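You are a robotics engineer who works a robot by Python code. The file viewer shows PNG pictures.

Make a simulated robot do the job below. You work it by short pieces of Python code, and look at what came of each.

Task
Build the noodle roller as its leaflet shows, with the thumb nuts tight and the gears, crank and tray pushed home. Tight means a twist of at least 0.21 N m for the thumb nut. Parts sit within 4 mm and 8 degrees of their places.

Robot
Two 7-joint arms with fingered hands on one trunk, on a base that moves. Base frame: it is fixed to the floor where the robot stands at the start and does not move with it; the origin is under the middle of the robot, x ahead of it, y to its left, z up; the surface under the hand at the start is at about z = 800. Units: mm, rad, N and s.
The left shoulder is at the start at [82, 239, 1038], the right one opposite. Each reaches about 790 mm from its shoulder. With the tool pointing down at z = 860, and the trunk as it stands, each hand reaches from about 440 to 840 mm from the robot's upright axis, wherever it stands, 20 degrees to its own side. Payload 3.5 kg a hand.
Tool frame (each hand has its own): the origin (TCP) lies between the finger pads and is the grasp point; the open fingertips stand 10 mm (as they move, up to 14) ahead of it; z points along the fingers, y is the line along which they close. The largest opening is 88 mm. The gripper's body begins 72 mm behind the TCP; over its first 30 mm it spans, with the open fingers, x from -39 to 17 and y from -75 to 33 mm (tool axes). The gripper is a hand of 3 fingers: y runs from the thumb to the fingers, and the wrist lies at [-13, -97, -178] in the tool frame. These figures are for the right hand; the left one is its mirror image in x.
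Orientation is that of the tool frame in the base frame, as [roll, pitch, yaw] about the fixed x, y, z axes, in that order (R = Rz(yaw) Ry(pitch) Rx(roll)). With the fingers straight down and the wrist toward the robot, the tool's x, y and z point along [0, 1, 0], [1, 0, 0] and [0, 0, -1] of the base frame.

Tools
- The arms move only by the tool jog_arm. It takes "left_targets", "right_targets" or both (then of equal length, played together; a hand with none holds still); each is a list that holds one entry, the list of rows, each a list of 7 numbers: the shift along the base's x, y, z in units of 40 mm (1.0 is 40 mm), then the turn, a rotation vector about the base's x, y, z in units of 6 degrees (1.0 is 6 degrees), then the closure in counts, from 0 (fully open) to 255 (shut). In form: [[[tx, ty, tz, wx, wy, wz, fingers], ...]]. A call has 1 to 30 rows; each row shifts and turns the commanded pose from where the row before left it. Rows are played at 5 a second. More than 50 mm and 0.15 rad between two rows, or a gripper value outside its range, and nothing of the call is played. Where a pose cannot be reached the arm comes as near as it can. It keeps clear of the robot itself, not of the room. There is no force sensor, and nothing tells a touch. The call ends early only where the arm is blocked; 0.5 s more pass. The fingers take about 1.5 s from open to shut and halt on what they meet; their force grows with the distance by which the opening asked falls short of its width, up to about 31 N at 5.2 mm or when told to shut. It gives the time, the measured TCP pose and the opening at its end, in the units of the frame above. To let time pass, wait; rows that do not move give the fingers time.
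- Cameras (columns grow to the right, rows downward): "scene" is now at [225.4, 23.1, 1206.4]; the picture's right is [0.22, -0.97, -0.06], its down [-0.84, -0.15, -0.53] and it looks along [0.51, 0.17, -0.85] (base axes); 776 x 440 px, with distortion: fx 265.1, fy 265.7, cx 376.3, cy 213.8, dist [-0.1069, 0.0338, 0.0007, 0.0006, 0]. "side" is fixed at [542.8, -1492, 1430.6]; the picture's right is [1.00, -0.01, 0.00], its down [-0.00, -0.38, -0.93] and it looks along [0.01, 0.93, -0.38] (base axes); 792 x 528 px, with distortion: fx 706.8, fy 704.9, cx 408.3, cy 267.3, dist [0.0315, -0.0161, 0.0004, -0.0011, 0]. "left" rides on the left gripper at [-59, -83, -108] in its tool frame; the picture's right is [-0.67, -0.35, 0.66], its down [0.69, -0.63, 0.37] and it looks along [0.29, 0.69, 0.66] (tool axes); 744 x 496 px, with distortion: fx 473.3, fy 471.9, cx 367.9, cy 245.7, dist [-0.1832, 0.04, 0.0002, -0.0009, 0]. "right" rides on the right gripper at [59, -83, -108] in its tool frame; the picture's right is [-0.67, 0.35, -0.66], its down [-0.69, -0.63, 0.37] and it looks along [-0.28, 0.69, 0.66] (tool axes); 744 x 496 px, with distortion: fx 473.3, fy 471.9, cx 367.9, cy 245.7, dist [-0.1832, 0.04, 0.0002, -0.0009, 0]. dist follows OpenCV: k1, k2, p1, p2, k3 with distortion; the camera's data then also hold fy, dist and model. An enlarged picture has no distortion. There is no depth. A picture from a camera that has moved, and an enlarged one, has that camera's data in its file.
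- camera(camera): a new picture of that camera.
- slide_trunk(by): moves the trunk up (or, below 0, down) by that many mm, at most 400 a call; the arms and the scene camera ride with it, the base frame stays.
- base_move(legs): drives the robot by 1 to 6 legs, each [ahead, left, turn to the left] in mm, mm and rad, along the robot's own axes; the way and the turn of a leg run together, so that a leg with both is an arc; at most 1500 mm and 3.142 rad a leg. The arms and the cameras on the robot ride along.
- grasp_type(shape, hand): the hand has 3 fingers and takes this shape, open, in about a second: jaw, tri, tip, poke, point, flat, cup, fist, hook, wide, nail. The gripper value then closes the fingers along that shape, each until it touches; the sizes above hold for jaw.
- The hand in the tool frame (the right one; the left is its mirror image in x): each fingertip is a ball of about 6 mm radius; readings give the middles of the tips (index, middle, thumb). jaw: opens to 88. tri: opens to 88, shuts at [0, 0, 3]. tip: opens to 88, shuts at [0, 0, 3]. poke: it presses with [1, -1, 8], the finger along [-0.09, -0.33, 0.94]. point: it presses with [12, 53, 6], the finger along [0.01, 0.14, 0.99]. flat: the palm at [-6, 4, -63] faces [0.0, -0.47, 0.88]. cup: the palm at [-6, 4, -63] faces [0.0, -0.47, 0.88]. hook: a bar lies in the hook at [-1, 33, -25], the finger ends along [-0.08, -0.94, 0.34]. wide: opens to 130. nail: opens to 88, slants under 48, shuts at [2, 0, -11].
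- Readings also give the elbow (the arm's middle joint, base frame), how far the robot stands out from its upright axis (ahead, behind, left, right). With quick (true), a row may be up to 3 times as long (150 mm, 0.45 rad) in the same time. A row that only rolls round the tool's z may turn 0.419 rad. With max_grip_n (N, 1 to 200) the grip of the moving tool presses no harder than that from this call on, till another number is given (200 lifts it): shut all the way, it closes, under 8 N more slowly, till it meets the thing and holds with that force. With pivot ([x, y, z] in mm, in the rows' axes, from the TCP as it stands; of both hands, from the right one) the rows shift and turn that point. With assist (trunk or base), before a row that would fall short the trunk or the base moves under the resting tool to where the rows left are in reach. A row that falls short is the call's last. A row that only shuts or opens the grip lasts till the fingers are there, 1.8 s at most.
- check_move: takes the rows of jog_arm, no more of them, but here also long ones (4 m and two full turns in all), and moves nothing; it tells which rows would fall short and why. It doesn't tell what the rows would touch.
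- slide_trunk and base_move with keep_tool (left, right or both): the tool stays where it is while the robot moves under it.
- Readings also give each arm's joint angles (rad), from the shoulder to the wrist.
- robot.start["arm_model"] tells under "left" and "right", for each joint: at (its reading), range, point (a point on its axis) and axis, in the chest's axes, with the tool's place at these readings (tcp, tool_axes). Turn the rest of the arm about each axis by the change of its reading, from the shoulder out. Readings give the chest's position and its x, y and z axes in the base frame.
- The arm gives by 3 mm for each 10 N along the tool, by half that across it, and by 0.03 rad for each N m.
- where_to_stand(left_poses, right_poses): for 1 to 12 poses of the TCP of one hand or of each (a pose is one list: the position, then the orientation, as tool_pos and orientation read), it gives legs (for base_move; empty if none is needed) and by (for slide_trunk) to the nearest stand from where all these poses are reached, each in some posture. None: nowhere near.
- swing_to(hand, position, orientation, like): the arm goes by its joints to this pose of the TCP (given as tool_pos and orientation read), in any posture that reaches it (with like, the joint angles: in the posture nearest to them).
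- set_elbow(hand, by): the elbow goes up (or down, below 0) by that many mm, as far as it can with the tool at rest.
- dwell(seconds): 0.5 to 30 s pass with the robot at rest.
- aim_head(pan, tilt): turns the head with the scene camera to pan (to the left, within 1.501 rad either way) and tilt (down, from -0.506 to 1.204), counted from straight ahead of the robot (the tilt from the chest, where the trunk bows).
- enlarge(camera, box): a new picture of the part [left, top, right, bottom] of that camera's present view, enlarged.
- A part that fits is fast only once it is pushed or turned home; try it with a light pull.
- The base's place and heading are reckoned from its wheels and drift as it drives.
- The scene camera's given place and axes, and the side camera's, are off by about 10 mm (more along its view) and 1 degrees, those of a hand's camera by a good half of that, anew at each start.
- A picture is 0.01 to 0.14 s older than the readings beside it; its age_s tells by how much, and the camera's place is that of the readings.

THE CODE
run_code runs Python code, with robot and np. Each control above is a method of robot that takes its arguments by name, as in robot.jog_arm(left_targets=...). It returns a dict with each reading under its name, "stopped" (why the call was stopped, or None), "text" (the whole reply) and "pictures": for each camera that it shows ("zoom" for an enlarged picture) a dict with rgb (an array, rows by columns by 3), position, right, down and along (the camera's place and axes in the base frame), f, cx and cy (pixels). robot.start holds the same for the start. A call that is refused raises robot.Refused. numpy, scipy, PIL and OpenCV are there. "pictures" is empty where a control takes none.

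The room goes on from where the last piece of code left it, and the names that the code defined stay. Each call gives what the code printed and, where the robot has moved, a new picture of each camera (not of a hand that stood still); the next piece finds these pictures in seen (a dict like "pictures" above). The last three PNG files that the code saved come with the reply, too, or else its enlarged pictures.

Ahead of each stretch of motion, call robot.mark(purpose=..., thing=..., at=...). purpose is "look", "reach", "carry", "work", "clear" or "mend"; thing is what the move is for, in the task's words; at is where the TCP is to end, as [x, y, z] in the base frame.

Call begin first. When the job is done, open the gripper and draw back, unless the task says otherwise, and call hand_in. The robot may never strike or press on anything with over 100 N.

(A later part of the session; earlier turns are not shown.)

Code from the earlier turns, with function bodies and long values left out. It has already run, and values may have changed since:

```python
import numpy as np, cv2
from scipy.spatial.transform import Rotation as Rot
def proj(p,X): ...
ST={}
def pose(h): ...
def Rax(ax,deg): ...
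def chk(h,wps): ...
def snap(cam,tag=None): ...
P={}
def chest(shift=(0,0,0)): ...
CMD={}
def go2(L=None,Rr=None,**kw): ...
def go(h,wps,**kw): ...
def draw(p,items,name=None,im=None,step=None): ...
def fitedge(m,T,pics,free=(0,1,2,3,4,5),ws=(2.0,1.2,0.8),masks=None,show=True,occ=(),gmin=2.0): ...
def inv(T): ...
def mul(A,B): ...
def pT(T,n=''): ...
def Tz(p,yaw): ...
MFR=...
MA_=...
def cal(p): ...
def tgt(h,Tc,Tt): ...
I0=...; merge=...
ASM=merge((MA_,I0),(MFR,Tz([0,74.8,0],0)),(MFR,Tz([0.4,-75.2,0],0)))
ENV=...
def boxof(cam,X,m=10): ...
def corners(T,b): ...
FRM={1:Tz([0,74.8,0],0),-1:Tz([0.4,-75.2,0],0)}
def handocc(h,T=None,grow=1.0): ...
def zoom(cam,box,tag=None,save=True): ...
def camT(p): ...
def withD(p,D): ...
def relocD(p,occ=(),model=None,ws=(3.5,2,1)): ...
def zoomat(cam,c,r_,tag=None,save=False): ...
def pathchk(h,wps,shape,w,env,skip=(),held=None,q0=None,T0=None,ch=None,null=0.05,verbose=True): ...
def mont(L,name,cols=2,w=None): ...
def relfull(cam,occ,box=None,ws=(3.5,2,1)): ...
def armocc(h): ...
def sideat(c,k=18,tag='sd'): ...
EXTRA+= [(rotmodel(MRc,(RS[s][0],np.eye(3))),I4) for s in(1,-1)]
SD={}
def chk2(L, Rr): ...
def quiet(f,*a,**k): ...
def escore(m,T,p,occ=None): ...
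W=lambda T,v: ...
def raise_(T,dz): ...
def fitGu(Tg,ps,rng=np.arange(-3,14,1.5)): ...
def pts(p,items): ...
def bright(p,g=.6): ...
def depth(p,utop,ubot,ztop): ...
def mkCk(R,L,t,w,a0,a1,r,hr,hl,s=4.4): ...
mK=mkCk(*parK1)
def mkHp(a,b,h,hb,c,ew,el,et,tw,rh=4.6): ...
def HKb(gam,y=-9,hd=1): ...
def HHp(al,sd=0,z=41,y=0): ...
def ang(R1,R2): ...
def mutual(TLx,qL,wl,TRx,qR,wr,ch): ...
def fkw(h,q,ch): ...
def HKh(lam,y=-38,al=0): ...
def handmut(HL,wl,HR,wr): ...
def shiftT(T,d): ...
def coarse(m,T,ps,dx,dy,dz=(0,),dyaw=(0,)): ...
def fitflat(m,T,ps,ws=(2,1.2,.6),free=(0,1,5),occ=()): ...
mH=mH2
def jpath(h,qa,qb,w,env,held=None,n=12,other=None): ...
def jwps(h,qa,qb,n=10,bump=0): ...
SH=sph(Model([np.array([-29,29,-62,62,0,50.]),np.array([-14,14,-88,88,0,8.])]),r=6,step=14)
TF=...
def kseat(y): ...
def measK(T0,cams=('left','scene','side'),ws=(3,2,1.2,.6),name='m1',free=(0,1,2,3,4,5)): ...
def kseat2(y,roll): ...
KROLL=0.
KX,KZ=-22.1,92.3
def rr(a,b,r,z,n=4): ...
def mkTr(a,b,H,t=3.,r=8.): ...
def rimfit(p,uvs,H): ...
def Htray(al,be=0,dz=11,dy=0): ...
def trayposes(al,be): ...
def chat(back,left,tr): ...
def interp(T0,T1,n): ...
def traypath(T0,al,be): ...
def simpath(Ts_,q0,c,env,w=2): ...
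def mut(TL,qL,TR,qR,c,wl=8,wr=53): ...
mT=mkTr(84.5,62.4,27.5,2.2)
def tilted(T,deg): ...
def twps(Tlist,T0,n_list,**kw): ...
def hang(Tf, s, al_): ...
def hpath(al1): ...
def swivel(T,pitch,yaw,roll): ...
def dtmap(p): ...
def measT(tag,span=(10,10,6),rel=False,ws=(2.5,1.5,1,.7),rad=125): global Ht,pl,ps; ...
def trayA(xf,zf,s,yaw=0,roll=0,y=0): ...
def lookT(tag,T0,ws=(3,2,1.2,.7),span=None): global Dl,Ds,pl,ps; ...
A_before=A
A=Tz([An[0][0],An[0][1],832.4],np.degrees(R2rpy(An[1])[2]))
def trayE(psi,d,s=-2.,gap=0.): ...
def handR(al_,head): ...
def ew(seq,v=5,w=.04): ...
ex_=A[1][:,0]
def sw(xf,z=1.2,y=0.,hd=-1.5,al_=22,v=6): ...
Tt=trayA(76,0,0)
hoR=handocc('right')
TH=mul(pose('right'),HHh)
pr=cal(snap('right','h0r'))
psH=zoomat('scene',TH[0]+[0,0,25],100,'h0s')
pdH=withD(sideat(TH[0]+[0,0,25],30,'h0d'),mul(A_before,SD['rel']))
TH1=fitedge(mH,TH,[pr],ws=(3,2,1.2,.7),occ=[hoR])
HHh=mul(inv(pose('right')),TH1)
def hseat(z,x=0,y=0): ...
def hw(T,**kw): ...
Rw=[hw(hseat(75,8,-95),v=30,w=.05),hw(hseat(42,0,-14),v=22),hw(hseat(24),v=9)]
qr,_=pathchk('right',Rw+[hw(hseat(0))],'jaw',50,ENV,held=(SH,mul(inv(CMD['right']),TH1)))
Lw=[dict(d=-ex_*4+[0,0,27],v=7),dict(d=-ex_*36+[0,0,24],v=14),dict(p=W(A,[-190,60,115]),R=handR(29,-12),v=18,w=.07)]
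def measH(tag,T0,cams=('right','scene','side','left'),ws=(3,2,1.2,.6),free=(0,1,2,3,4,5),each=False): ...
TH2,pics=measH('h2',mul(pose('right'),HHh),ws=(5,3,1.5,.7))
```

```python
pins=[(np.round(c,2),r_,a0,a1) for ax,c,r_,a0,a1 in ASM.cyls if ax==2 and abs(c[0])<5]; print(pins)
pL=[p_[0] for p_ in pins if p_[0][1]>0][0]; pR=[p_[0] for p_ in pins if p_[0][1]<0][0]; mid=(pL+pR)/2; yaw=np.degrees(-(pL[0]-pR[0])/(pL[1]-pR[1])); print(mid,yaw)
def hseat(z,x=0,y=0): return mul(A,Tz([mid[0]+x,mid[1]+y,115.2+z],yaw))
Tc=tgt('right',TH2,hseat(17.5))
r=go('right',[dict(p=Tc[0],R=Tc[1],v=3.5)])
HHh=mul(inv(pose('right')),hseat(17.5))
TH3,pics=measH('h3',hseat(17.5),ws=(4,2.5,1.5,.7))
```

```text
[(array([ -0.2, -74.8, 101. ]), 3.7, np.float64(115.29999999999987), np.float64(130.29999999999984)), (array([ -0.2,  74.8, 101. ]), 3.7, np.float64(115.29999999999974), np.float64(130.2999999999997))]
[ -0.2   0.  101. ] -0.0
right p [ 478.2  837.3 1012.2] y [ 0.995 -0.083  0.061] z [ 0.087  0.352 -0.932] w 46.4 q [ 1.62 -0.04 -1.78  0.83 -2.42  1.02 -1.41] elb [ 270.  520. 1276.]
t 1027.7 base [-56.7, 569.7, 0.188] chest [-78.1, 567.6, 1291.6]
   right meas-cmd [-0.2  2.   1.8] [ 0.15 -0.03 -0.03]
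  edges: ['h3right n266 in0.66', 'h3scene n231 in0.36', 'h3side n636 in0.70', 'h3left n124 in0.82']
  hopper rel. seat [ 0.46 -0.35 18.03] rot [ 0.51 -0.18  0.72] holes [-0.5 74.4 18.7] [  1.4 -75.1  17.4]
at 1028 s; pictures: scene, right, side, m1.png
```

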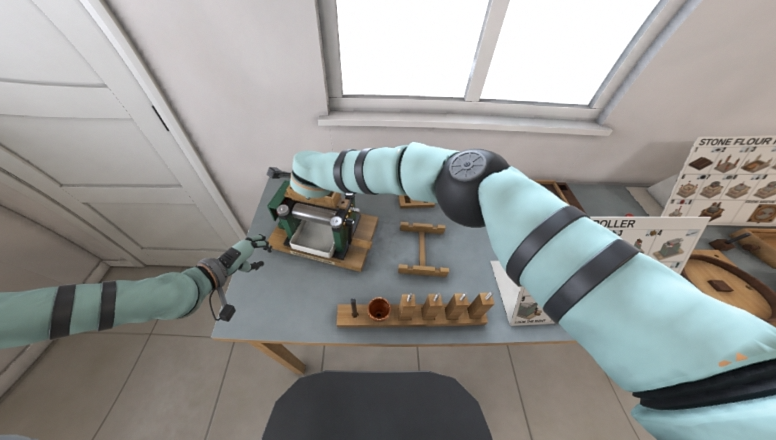

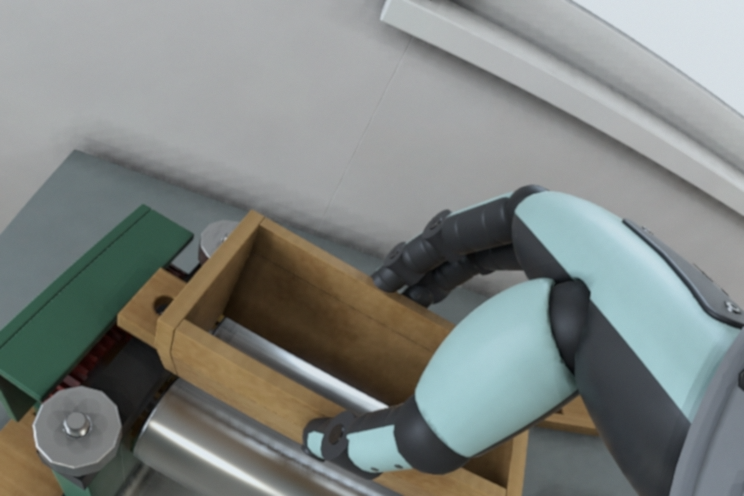

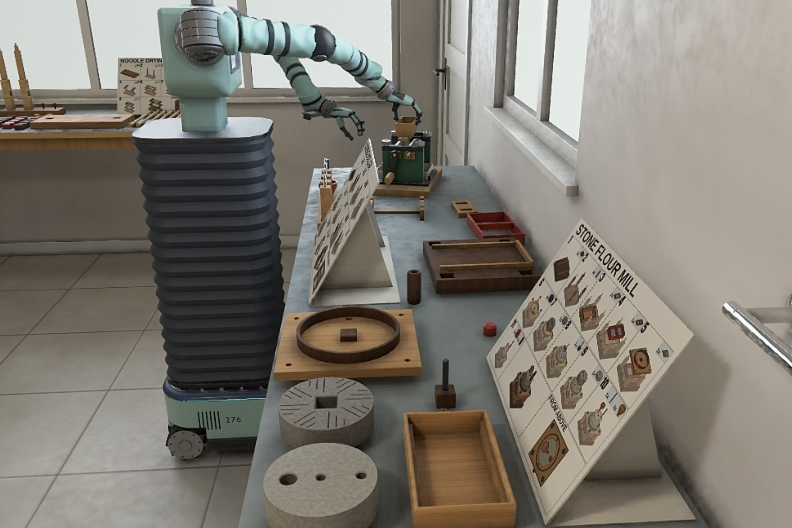

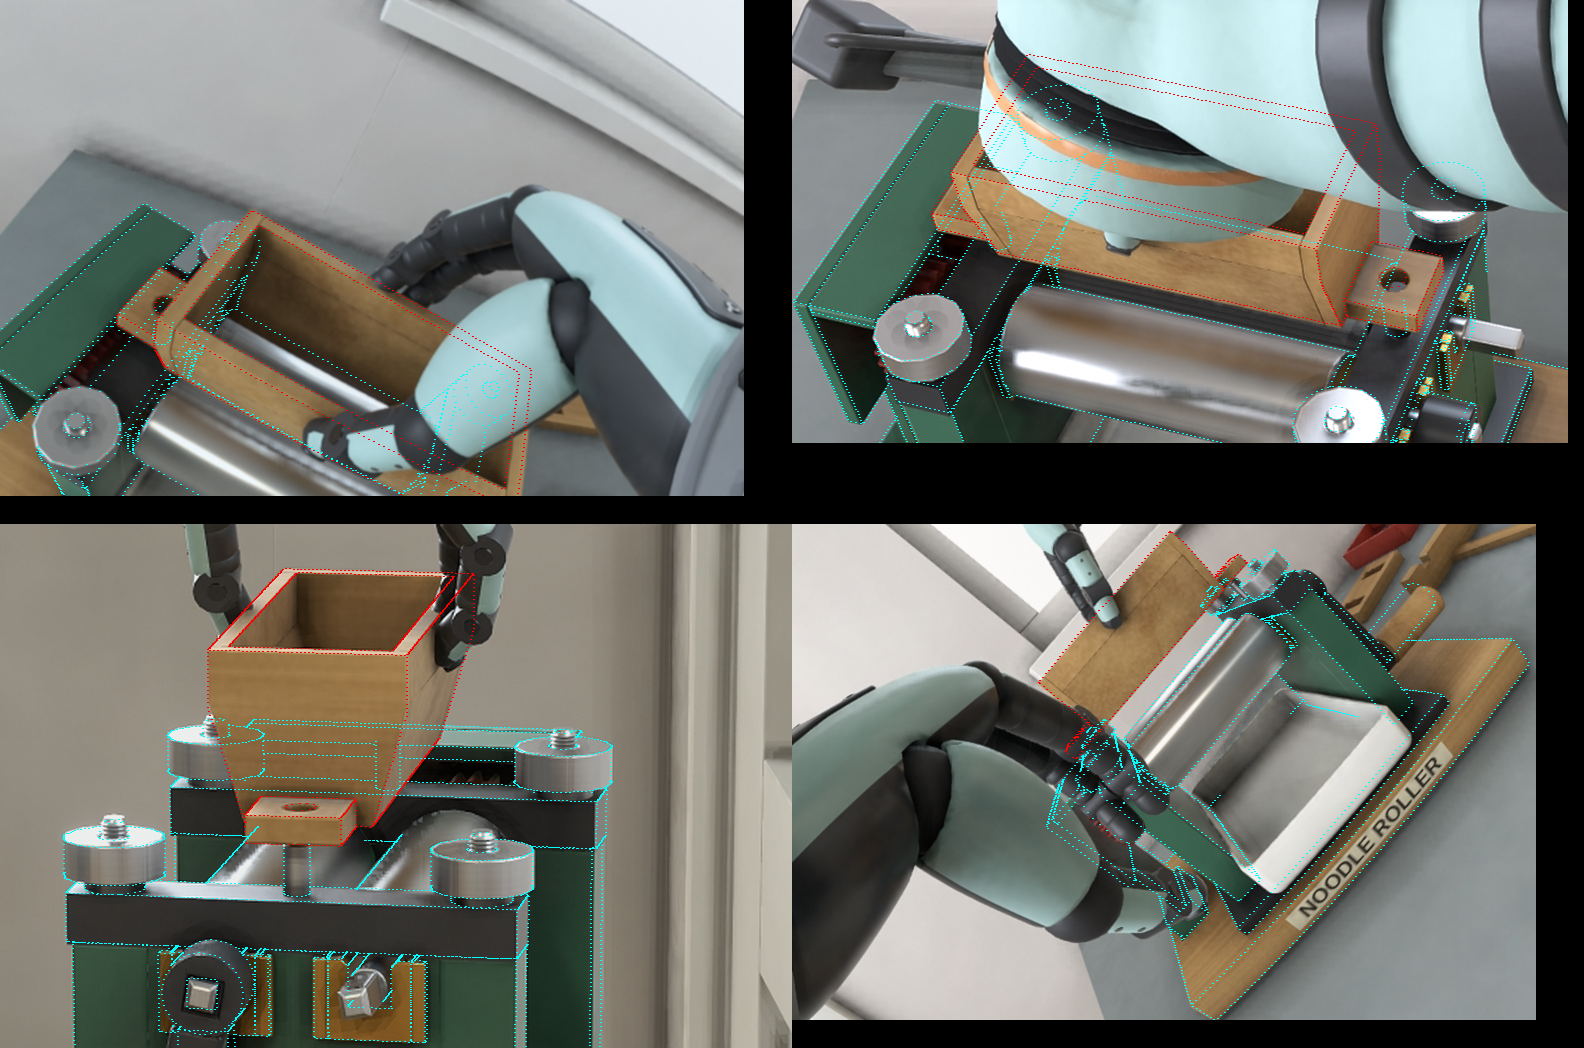

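```python
w1=tgt('right',TH3,hseat(16.3)); w2=tgt('right',TH3,hseat(10))
r=go('right',[dict(p=w1[0],R=w1[1],v=1.7),dict(p=w2[0],R=w2[1],v=2.1)])
TH4,pics=measH('h4',hseat(11),ws=(4,2.5,1.5,.7))
```

```text
right p [ 478.6  838.2 1001.6] y [ 0.994 -0.098  0.056] z [ 0.086  0.338 -0.937] w 44.7 q [ 1.61 -0.07 -1.78  0.77 -2.41  1.02 -1.44] elb [ 262.  524. 1268.]
t 1029.2 base [-56.7, 569.7, 0.188] chest [-78.2, 567.6, 1291.6]
   right meas-cmd [ 0.5  2.1 -0.8] [-0.13  0.13 -0.22]
  edges: ['h4right n296 in0.73', 'h4scene n190 in0.57', 'h4side n627 in0.70', 'h4left n143 in0.83']
  hopper rel. seat [-0.51 -0.69  8.43] rot [ 0.49 -0.01 -0.17] holes [-0.3 74.1  9.1] [ -0.7 -75.5   7.8]
at 1029 s; pictures: scene, right, side, m1.png
```

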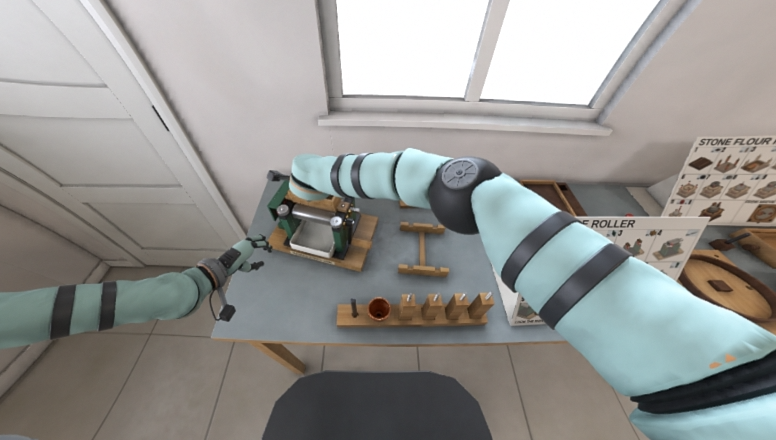

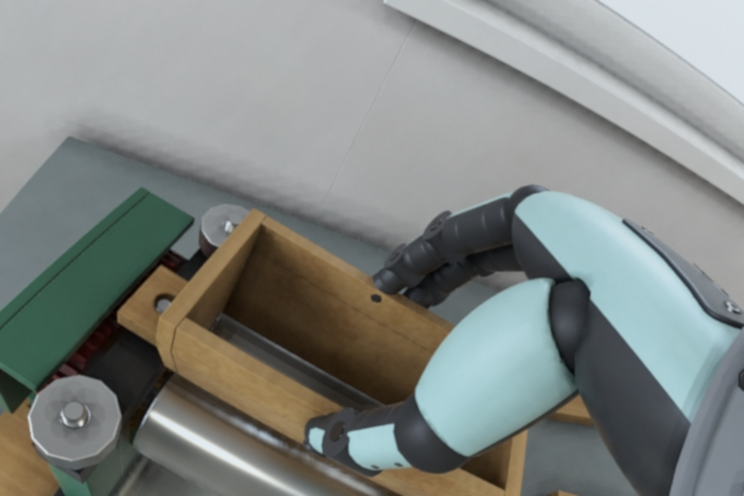

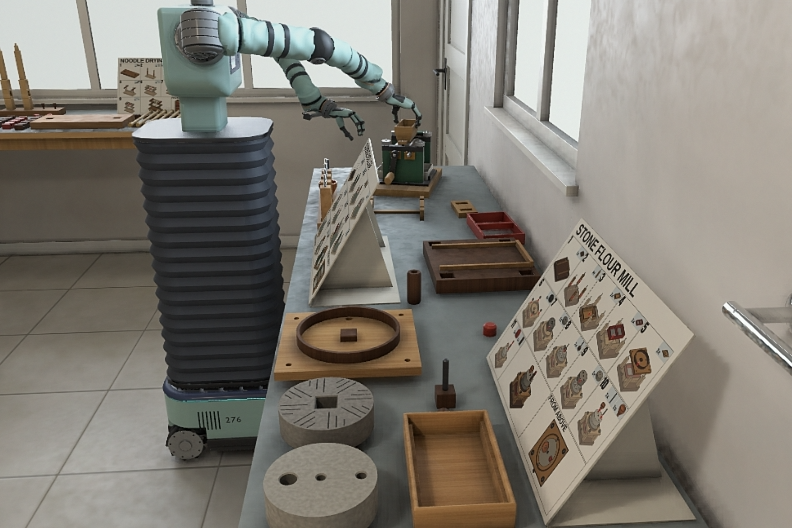

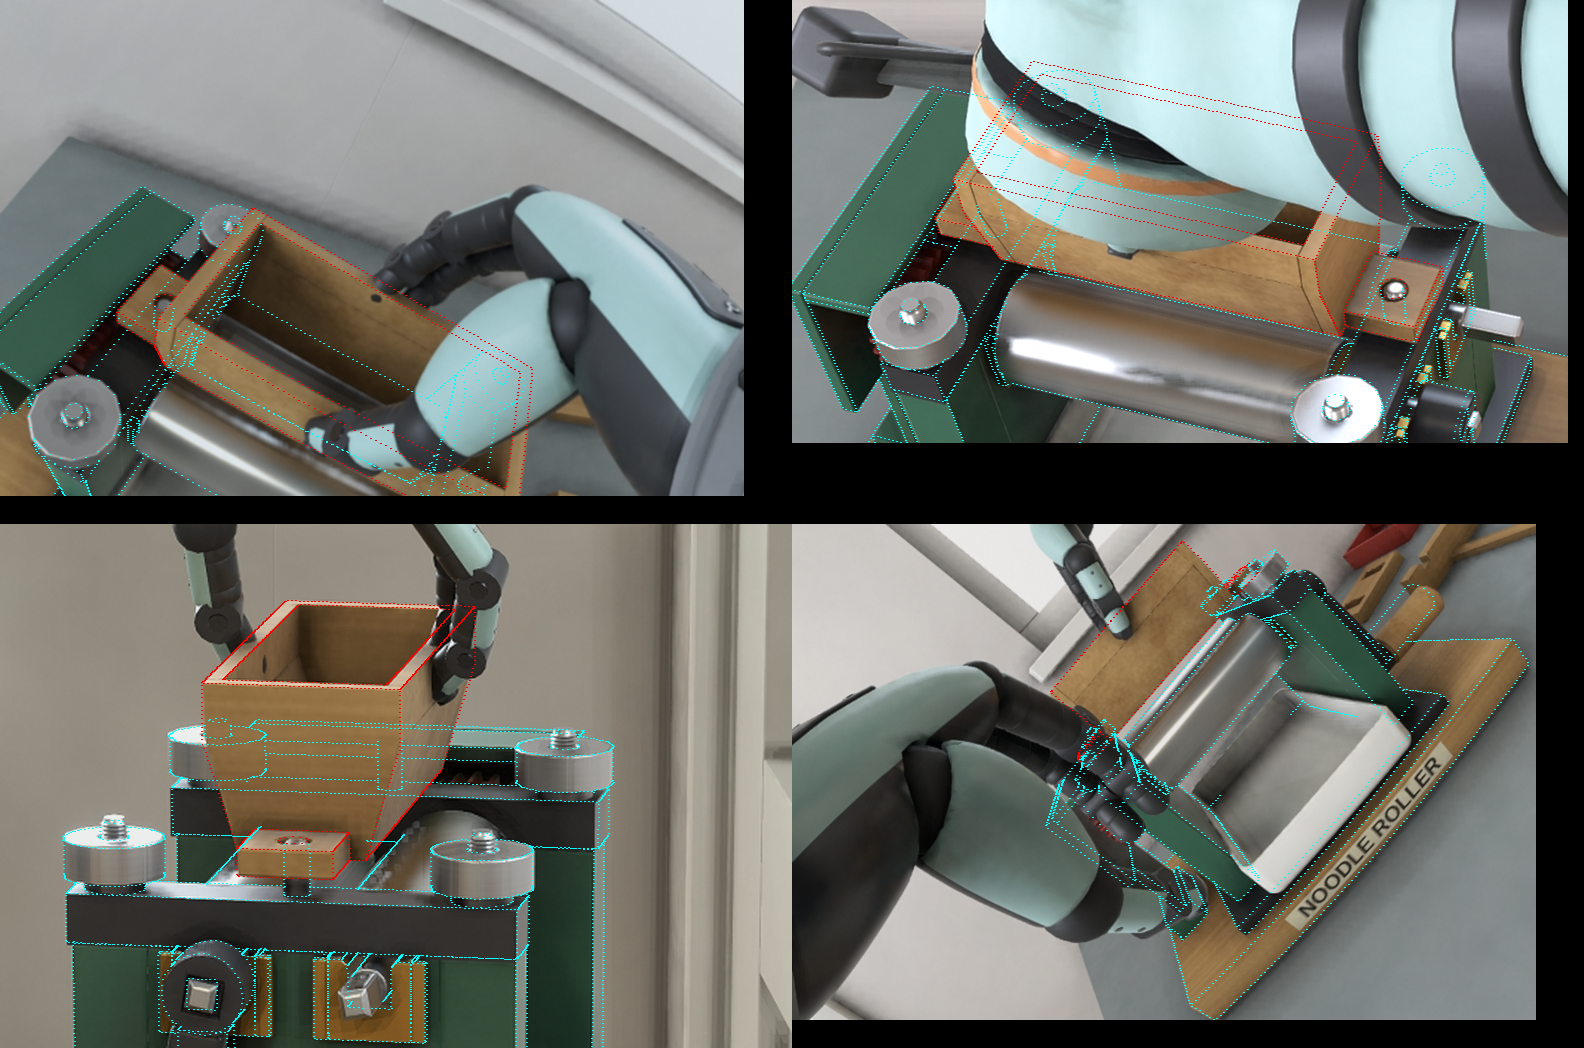

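```python
w1=tgt('right',TH4,hseat(-1.5))
r=go('right',[dict(p=w1[0],R=w1[1],v=2.5),dict(n=1)])
TH5,pics=measH('h5',hseat(0),cams=('right','side','left'),ws=(3,2,1.2,.7))
print(ST['right_fingertips'])
```

```text
right p [478.9 837.8 994.1] y [ 0.994 -0.096  0.058] z [ 0.087  0.329 -0.94 ] w 44.7 q [ 1.58 -0.11 -1.78  0.7  -2.4   1.   -1.47] elb [ 256.  531. 1259.]
t 1030.7 base [-56.7, 569.6, 0.188] chest [-78.9, 566.6, 1291.2]
   right meas-cmd [0.2 0.7 1.7] [-0.17  0.02 -0.32]
  edges: ['h5right n282 in0.82', 'h5side n617 in0.78', 'h5left n165 in0.92']
  hopper rel. seat [ 0.09 -0.28  0.72] rot [-0.55  0.   -0.06] holes [ 0.2 74.5  0. ] [  0.  -75.1   1.4]
[[4.9, 27.6, 2.8], [-9.3, 29.7, 2.6], [0.4, -30.9, 2.4]]
at 1031 s; pictures: scene, right, side, m1.png
```

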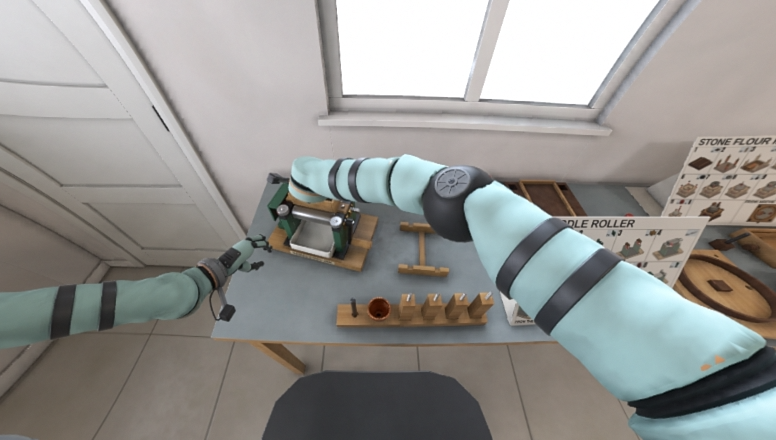

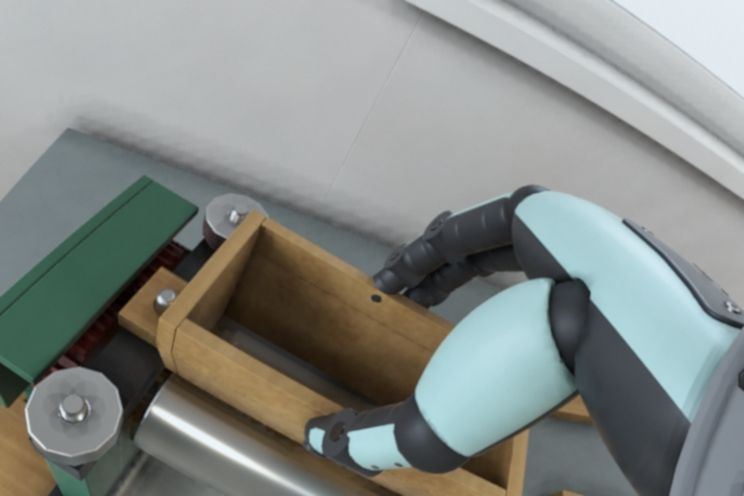

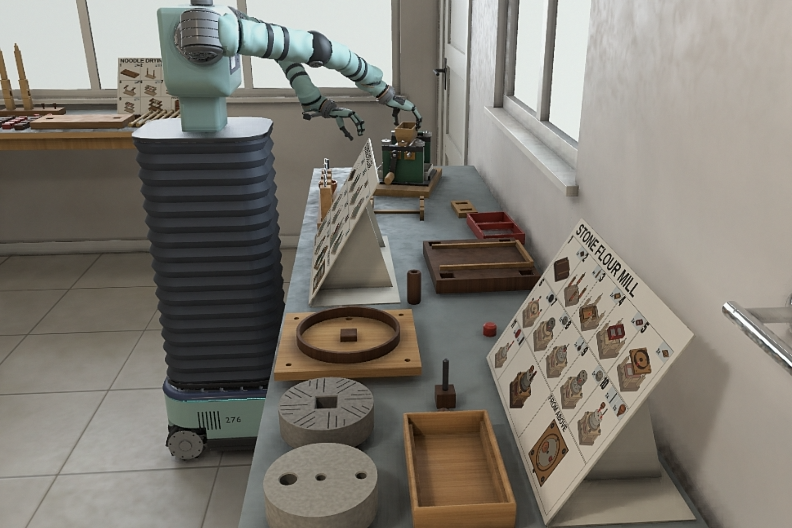

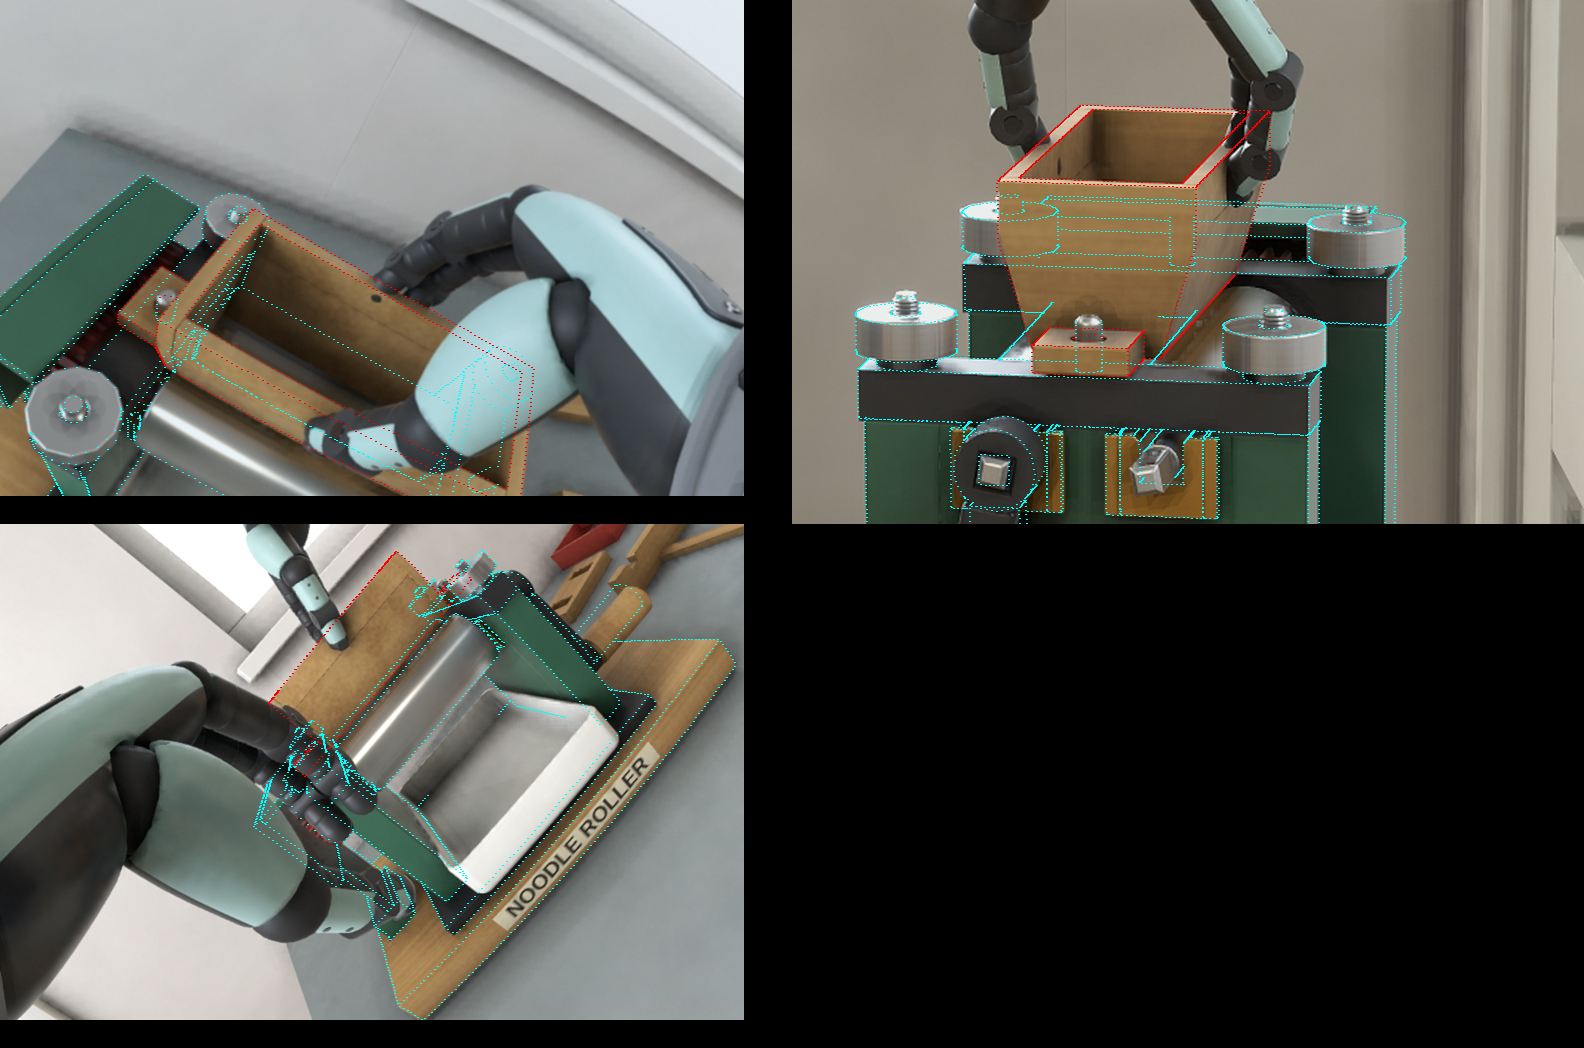

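```python
ENV['hopper']=(mH,hseat(0))
zR=CMD['right'][1][:,2]; pe=W(A,[-40,-290,270])
wps=[dict(d=-zR*32,v=8),dict(p=W(A,[-12,-90,235]),v=20),dict(p=pe,v=30)]
pathchk('right',wps,'jaw',88,ENV); print(quiet(chk,'right',wps)['text'][:60])
robot.mark(purpose='clear',thing='hopper',at=[float(x) for x in pe])
r=go('right',[dict(g=0,gnow=True,n=2)]); print(ST['right_fingertips'])
if ST['right_width']>80:
    r=go('right',wps)
TH6,pics=measH('h6',hseat(0),cams=('scene','side','left'),ws=(3,2,1.2,.7))
```

```text
wp 0 [ 476.  826. 1022.] (13.8, 'hopper', 'mtip')  m 0.34 e 0 [ 1.66 -0.01 -1.8   0.88 -2.37  1.04 -1.42] [ 272.  515. 1289.]
  wp 1 [ 461.  747. 1067.] (26.6, 'hopper', 'mtip')  m 0.42 e 0 [ 1.83  0.33 -1.9   1.44 -2.44  1.08 -1.17] [ 303.  441. 1369.]
  wp 2 [ 420.  550. 1102.] (76.1, 'hopper', 'itip')  m 0.13 e 0 [ 1.9   0.98 -2.02  2.17 -2.73  1.12 -1.04] [ 286.  255. 1428.]
every row is in reach
right fingertips at the last pose, as 
right p [478.1 839.  994.1] y [ 0.994 -0.096  0.058] z [ 0.087  0.329 -0.94 ] w 88.2 q [ 1.58 -0.11 -1.78  0.71 -2.4   1.01 -1.47] elb [ 256.  531. 1259.]
t 1032.5 base [-56.7, 569.7, 0.188] chest [-78.6, 567.1, 1291.2]
   right meas-cmd [-0.6  1.9  1.7] [-0.17  0.02 -0.32]
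[[4.4, 50.6, 1.8], [-9.2, 50.0, 4.3], [0.4, -49.5, 0.5]]
right p [ 416.9  551.7 1103.2] y [ 0.994 -0.096  0.058] z [ 0.087  0.329 -0.94 ] w 88.2 q [ 1.81  1.01 -1.91  2.19 -2.76  1.22 -1.14] elb [ 291.  243. 1410.]
t 1036.2 base [-56.7, 569.6, 0.188] chest [-78.9, 565.1, 1293.6]
   right meas-cmd [-2.8  2.   0.8] [-0.17  0.02 -0.32]
  edges: ['h6scene n674 in0.85', 'h6side n740 in0.68', 'h6left n251 in0.95']
  hopper rel. seat [ 0.    0.01 -0.01] rot [-0.1   0.08 -0.02] holes [ 0.  74.8 -0.1] [ -0.  -74.8   0.1]
at 1036 s; pictures: scene, right, side, m1.png
```

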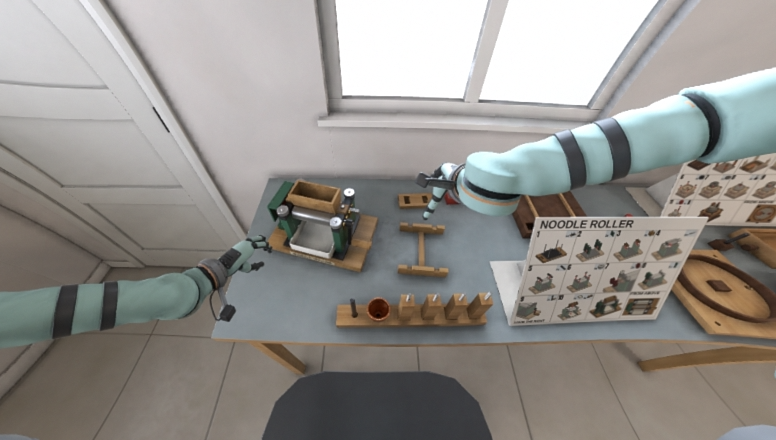

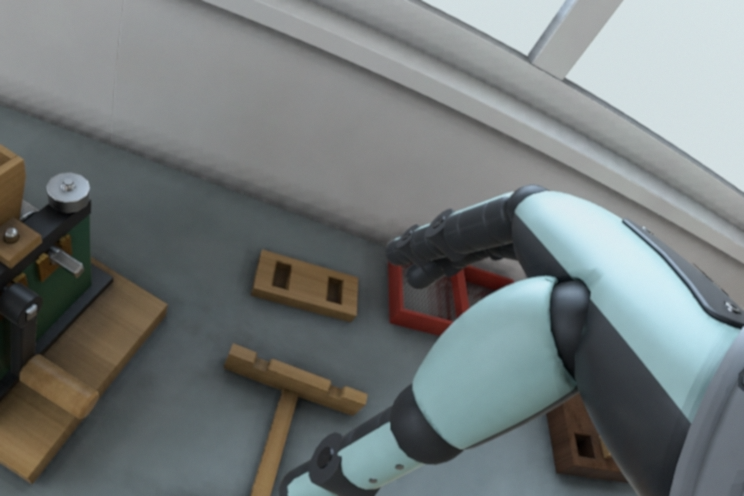

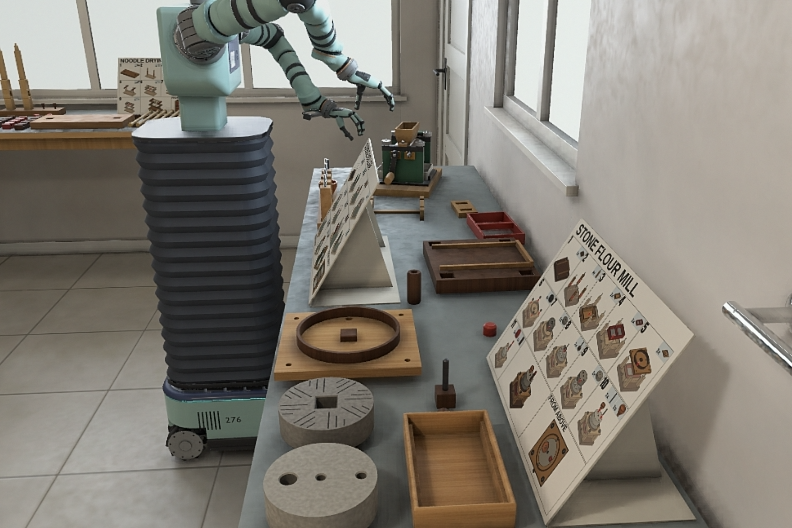

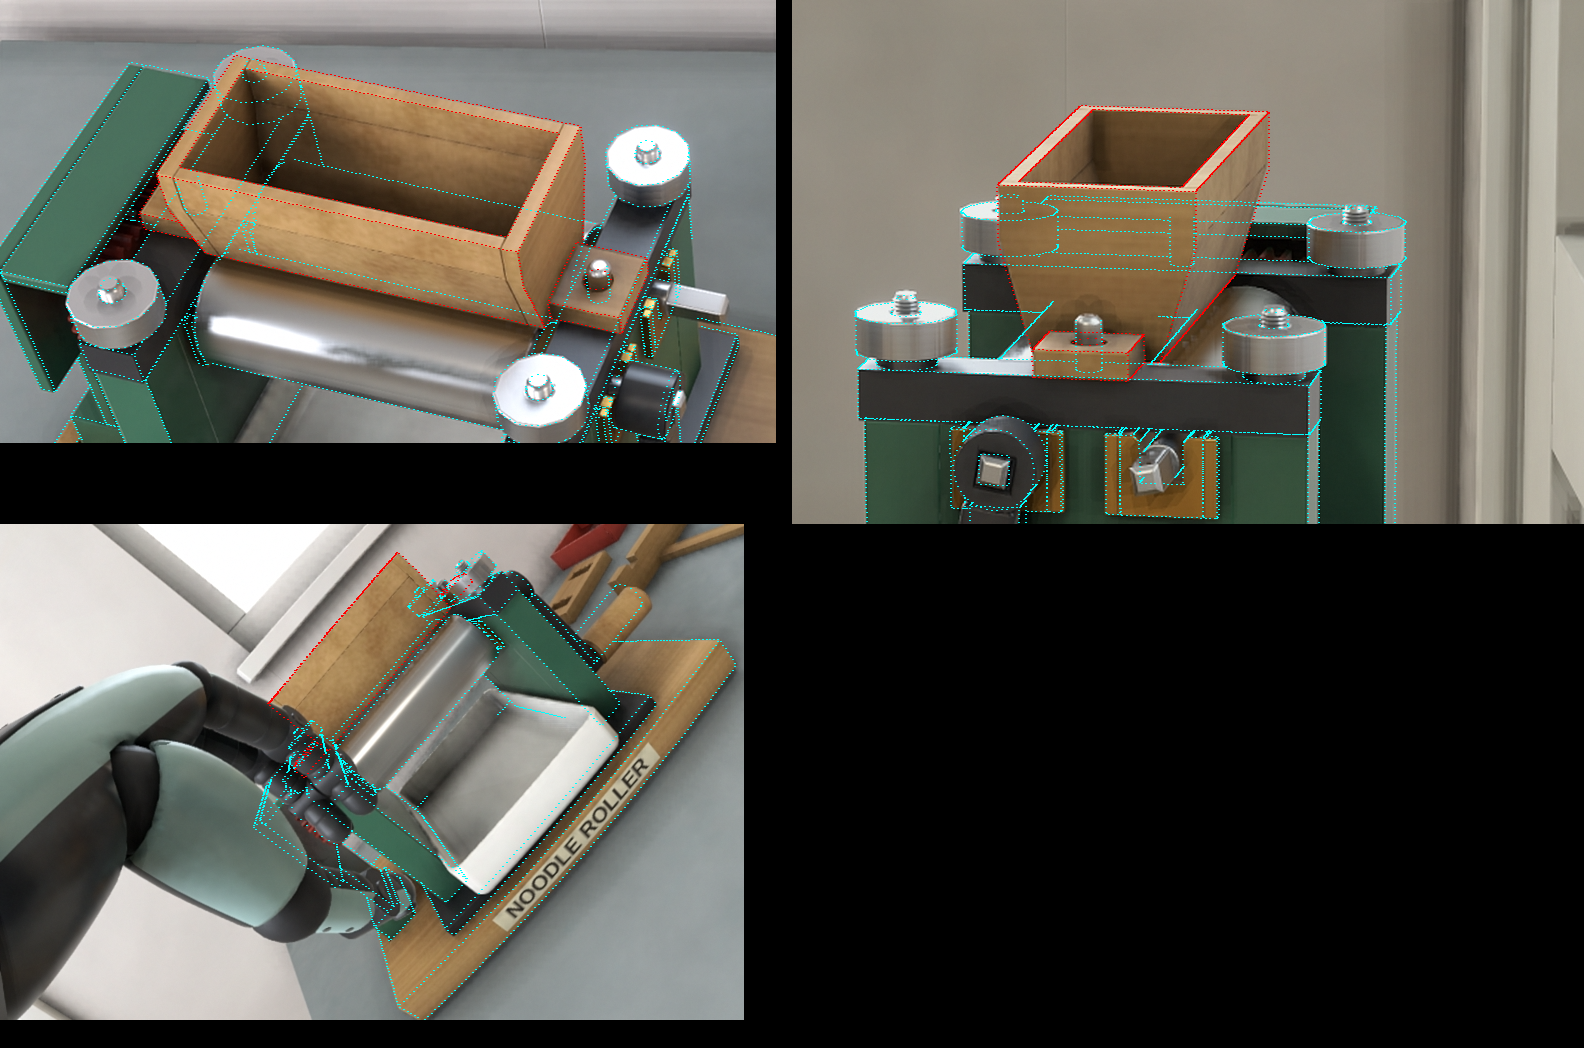

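```python
def kang(p,Aref=None):
    p=withD(p,mul(A,SD['rel'])); p=withD(p,relocD(p,[],model=merge((MA_,I0),(MFR,FRM[1]),(MFR,FRM[-1]),*EXTRA[:-1]),ws=(4,2.5,1.5,1)))
    mk=lambda t: mul(A,(np.array([KX,-89.,KZ]),Rax([0,1,0],t)))
    t=max(np.arange(-10,20,.5),key=lambda t:escore(mK,mk(t),p)); T=fitedge(mK,mk(t),[p],free=(0,2,4),ws=(1.5,1,.6),show=False)
    rel=mul(inv(A),T); print(p.get('tag'),t,rel[0].round(1),np.degrees(Rot.from_matrix(rel[1]).as_rotvec()).round(1)); return draw(p,[(mK,T)])
now=zoom('side',[372,122,452,200],'trsd4',False)
ims=[kang(P[k]) for k in ('mkside','tr5d','tr7d','trsd2','trsd3','trsd4')]
z1=zoomat('scene',W(A,[0,-95,88]),45,'fin_k'); z2=sideat(W(A,[0,-110,92]),12,'fin_sq'); z3=zoomat('scene',W(A,[-10,100,100]),60,'fin_g'); z4=zoomat('right',W(A,[0,-100,92]),45,'fin_kr')
mont([z1,z2,z3,z4],'m1'); mont(ims[:2]+ims[4:],'m2')
```

```text
mkside -0.5 [-21.3 -88.9  92.1] [-0.1  0.4  0. ]
tr5d 0.5 [-21.3 -88.9  91.4] [-0.1  2.  -0. ]
tr7d 4.0 [-21.2 -88.9  91.3] [-0.1  5.2 -0. ]
trsd2 9.5 [-22.5 -89.   91.2] [0.  9.5 0. ]
trsd3 9.5 [-22.4 -89.   91.2] [-0.   9.5 -0. ]
trsd4 9.5 [-22.4 -89.   91.1] [0.  9.5 0. ]
at 1036 s; pictures: m1.png, m2.png
```

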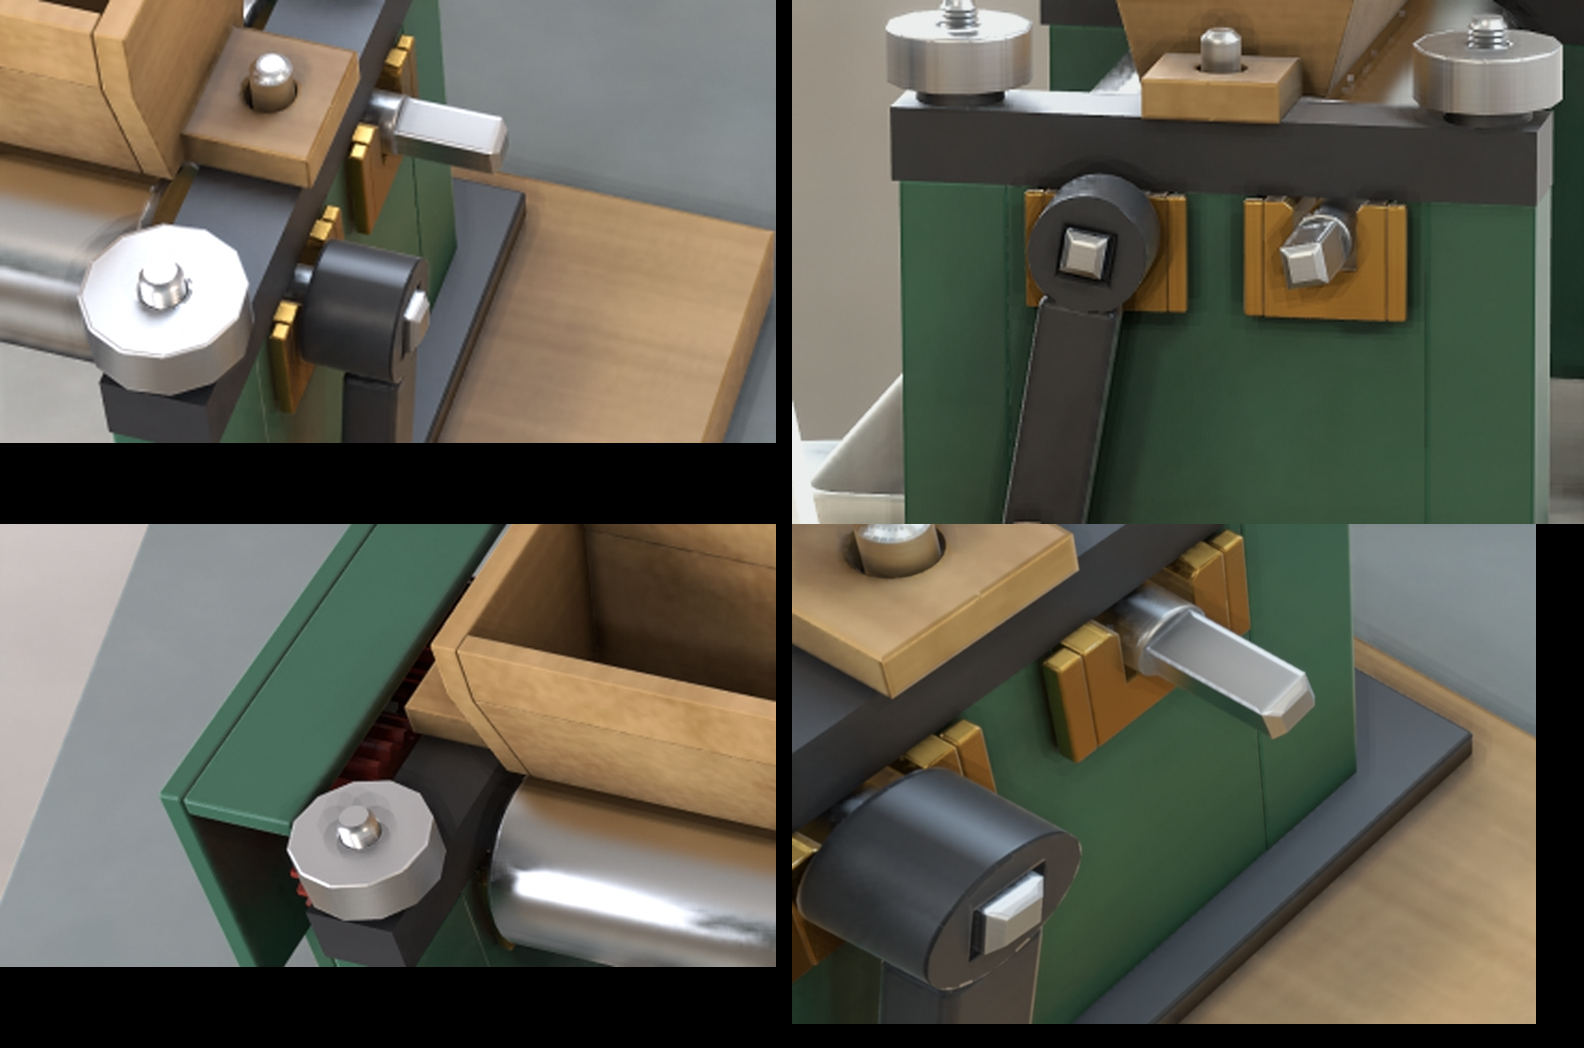

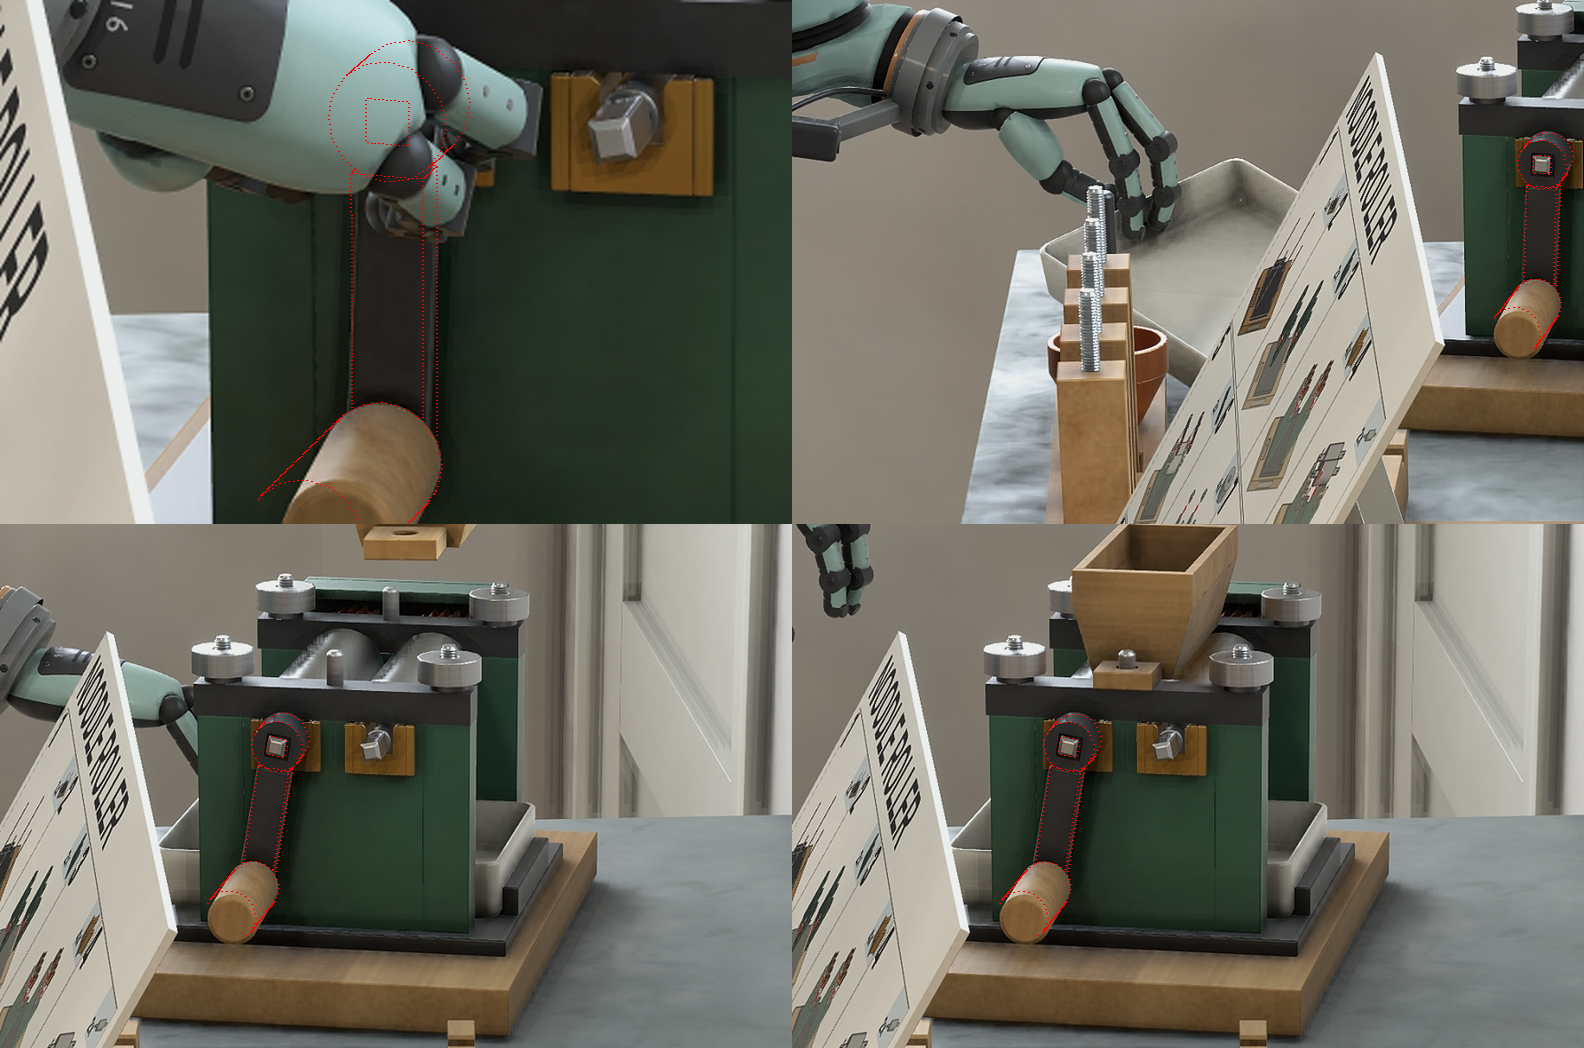

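```python
for i,(m_,T_) in enumerate(EXTRA): print(i,np.round(T_[0],1),len(m_.boxes),[(ax,round(r_,1),round(a0,1),round(a1,1)) for ax,c,r_,a0,a1 in m_.cyls][:4])
Ds=relfull('scene',[armocc('left'),armocc('right'),(mH,hseat(0)),(mT,Tt)],boxof('scene',corners(A,(-95,95,-150,150,-30,135))))
g1=withD(zoomat('scene',W(A,[-25,97,105]),32,'fg1'),Ds); g2=withD(zoomat('scene',W(A,[-22,0,100]),85,'fg2'),Ds)
gl=zoomat('left',W(A,[-45,100,92]),40,'fg3'); gs=sideat(W(A,[22,95,110]),10,'fg4')
mont([g1,draw(g1,[(ASM,A)]),gl,gs],'m1'); mont([draw(g2,[(ASM,A)])],'m2',cols=1)
```

```text
0 [-22.3  74.8  76.6] 9 []
1 [22.8 74.2 76.7] 9 []
2 [-22.3 -75.   76.4] 9 []
3 [ 23.5 -75.3  76.4] 9 []
4 [0. 0. 0.] 0 [(1, 20.6, np.float64(-59.3), np.float64(58.3)), (1, 5.8, np.float64(59.3), np.float64(89.0)), (1, 5.8, np.float64(-90.0), np.float64(-60.3))]
5 [0. 0. 0.] 0 [(1, 20.6, np.float64(-58.9), np.float64(58.7)), (1, 5.8, np.float64(59.7), np.float64(89.4)), (1, 5.8, np.float64(-89.6), np.float64(-59.9))]
6 [ -0.2 -74.8 101. ] 1 [(2, 3.7, 14.3, 29.3)]
7 [ -0.2  74.8 101. ] 1 [(2, 3.7, 14.3, 29.3)]
8 [-54.  -74.8 115.1] 0 [(2, 14.6, 3.8, 14.8), (2, 8.9, 0, 3.8)]
9 [-54.   74.8 115. ] 0 [(2, 14.6, 3.8, 14.8), (2, 8.9, 0, 3.8)]
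10 [ 54.   74.8 115. ] 0 [(2, 14.6, 3.8, 14.8), (2, 8.9, 0, 3.8)]
11 [ 54.  -74.8 115.3] 0 [(2, 14.6, 3.8, 14.8), (2, 8.9, 0, 3.8)]
12 [23.  96.5 91.7] 0 [(1, 23.5, -8, 8)]
13 [-23.1  96.7  91.2] 0 [(1, 23.5, -8, 8)]
14 [  0.1 127.  -20.6] 4 []
15 [-22.1 -89.   92.3] 1 [(1, np.float64(12.0), np.float64(-16.8), 0), (1, np.float64(12.0), np.float64(-75.4), np.float64(-17.3))]
at 1036 s; pictures: m1.png, m2.png
```

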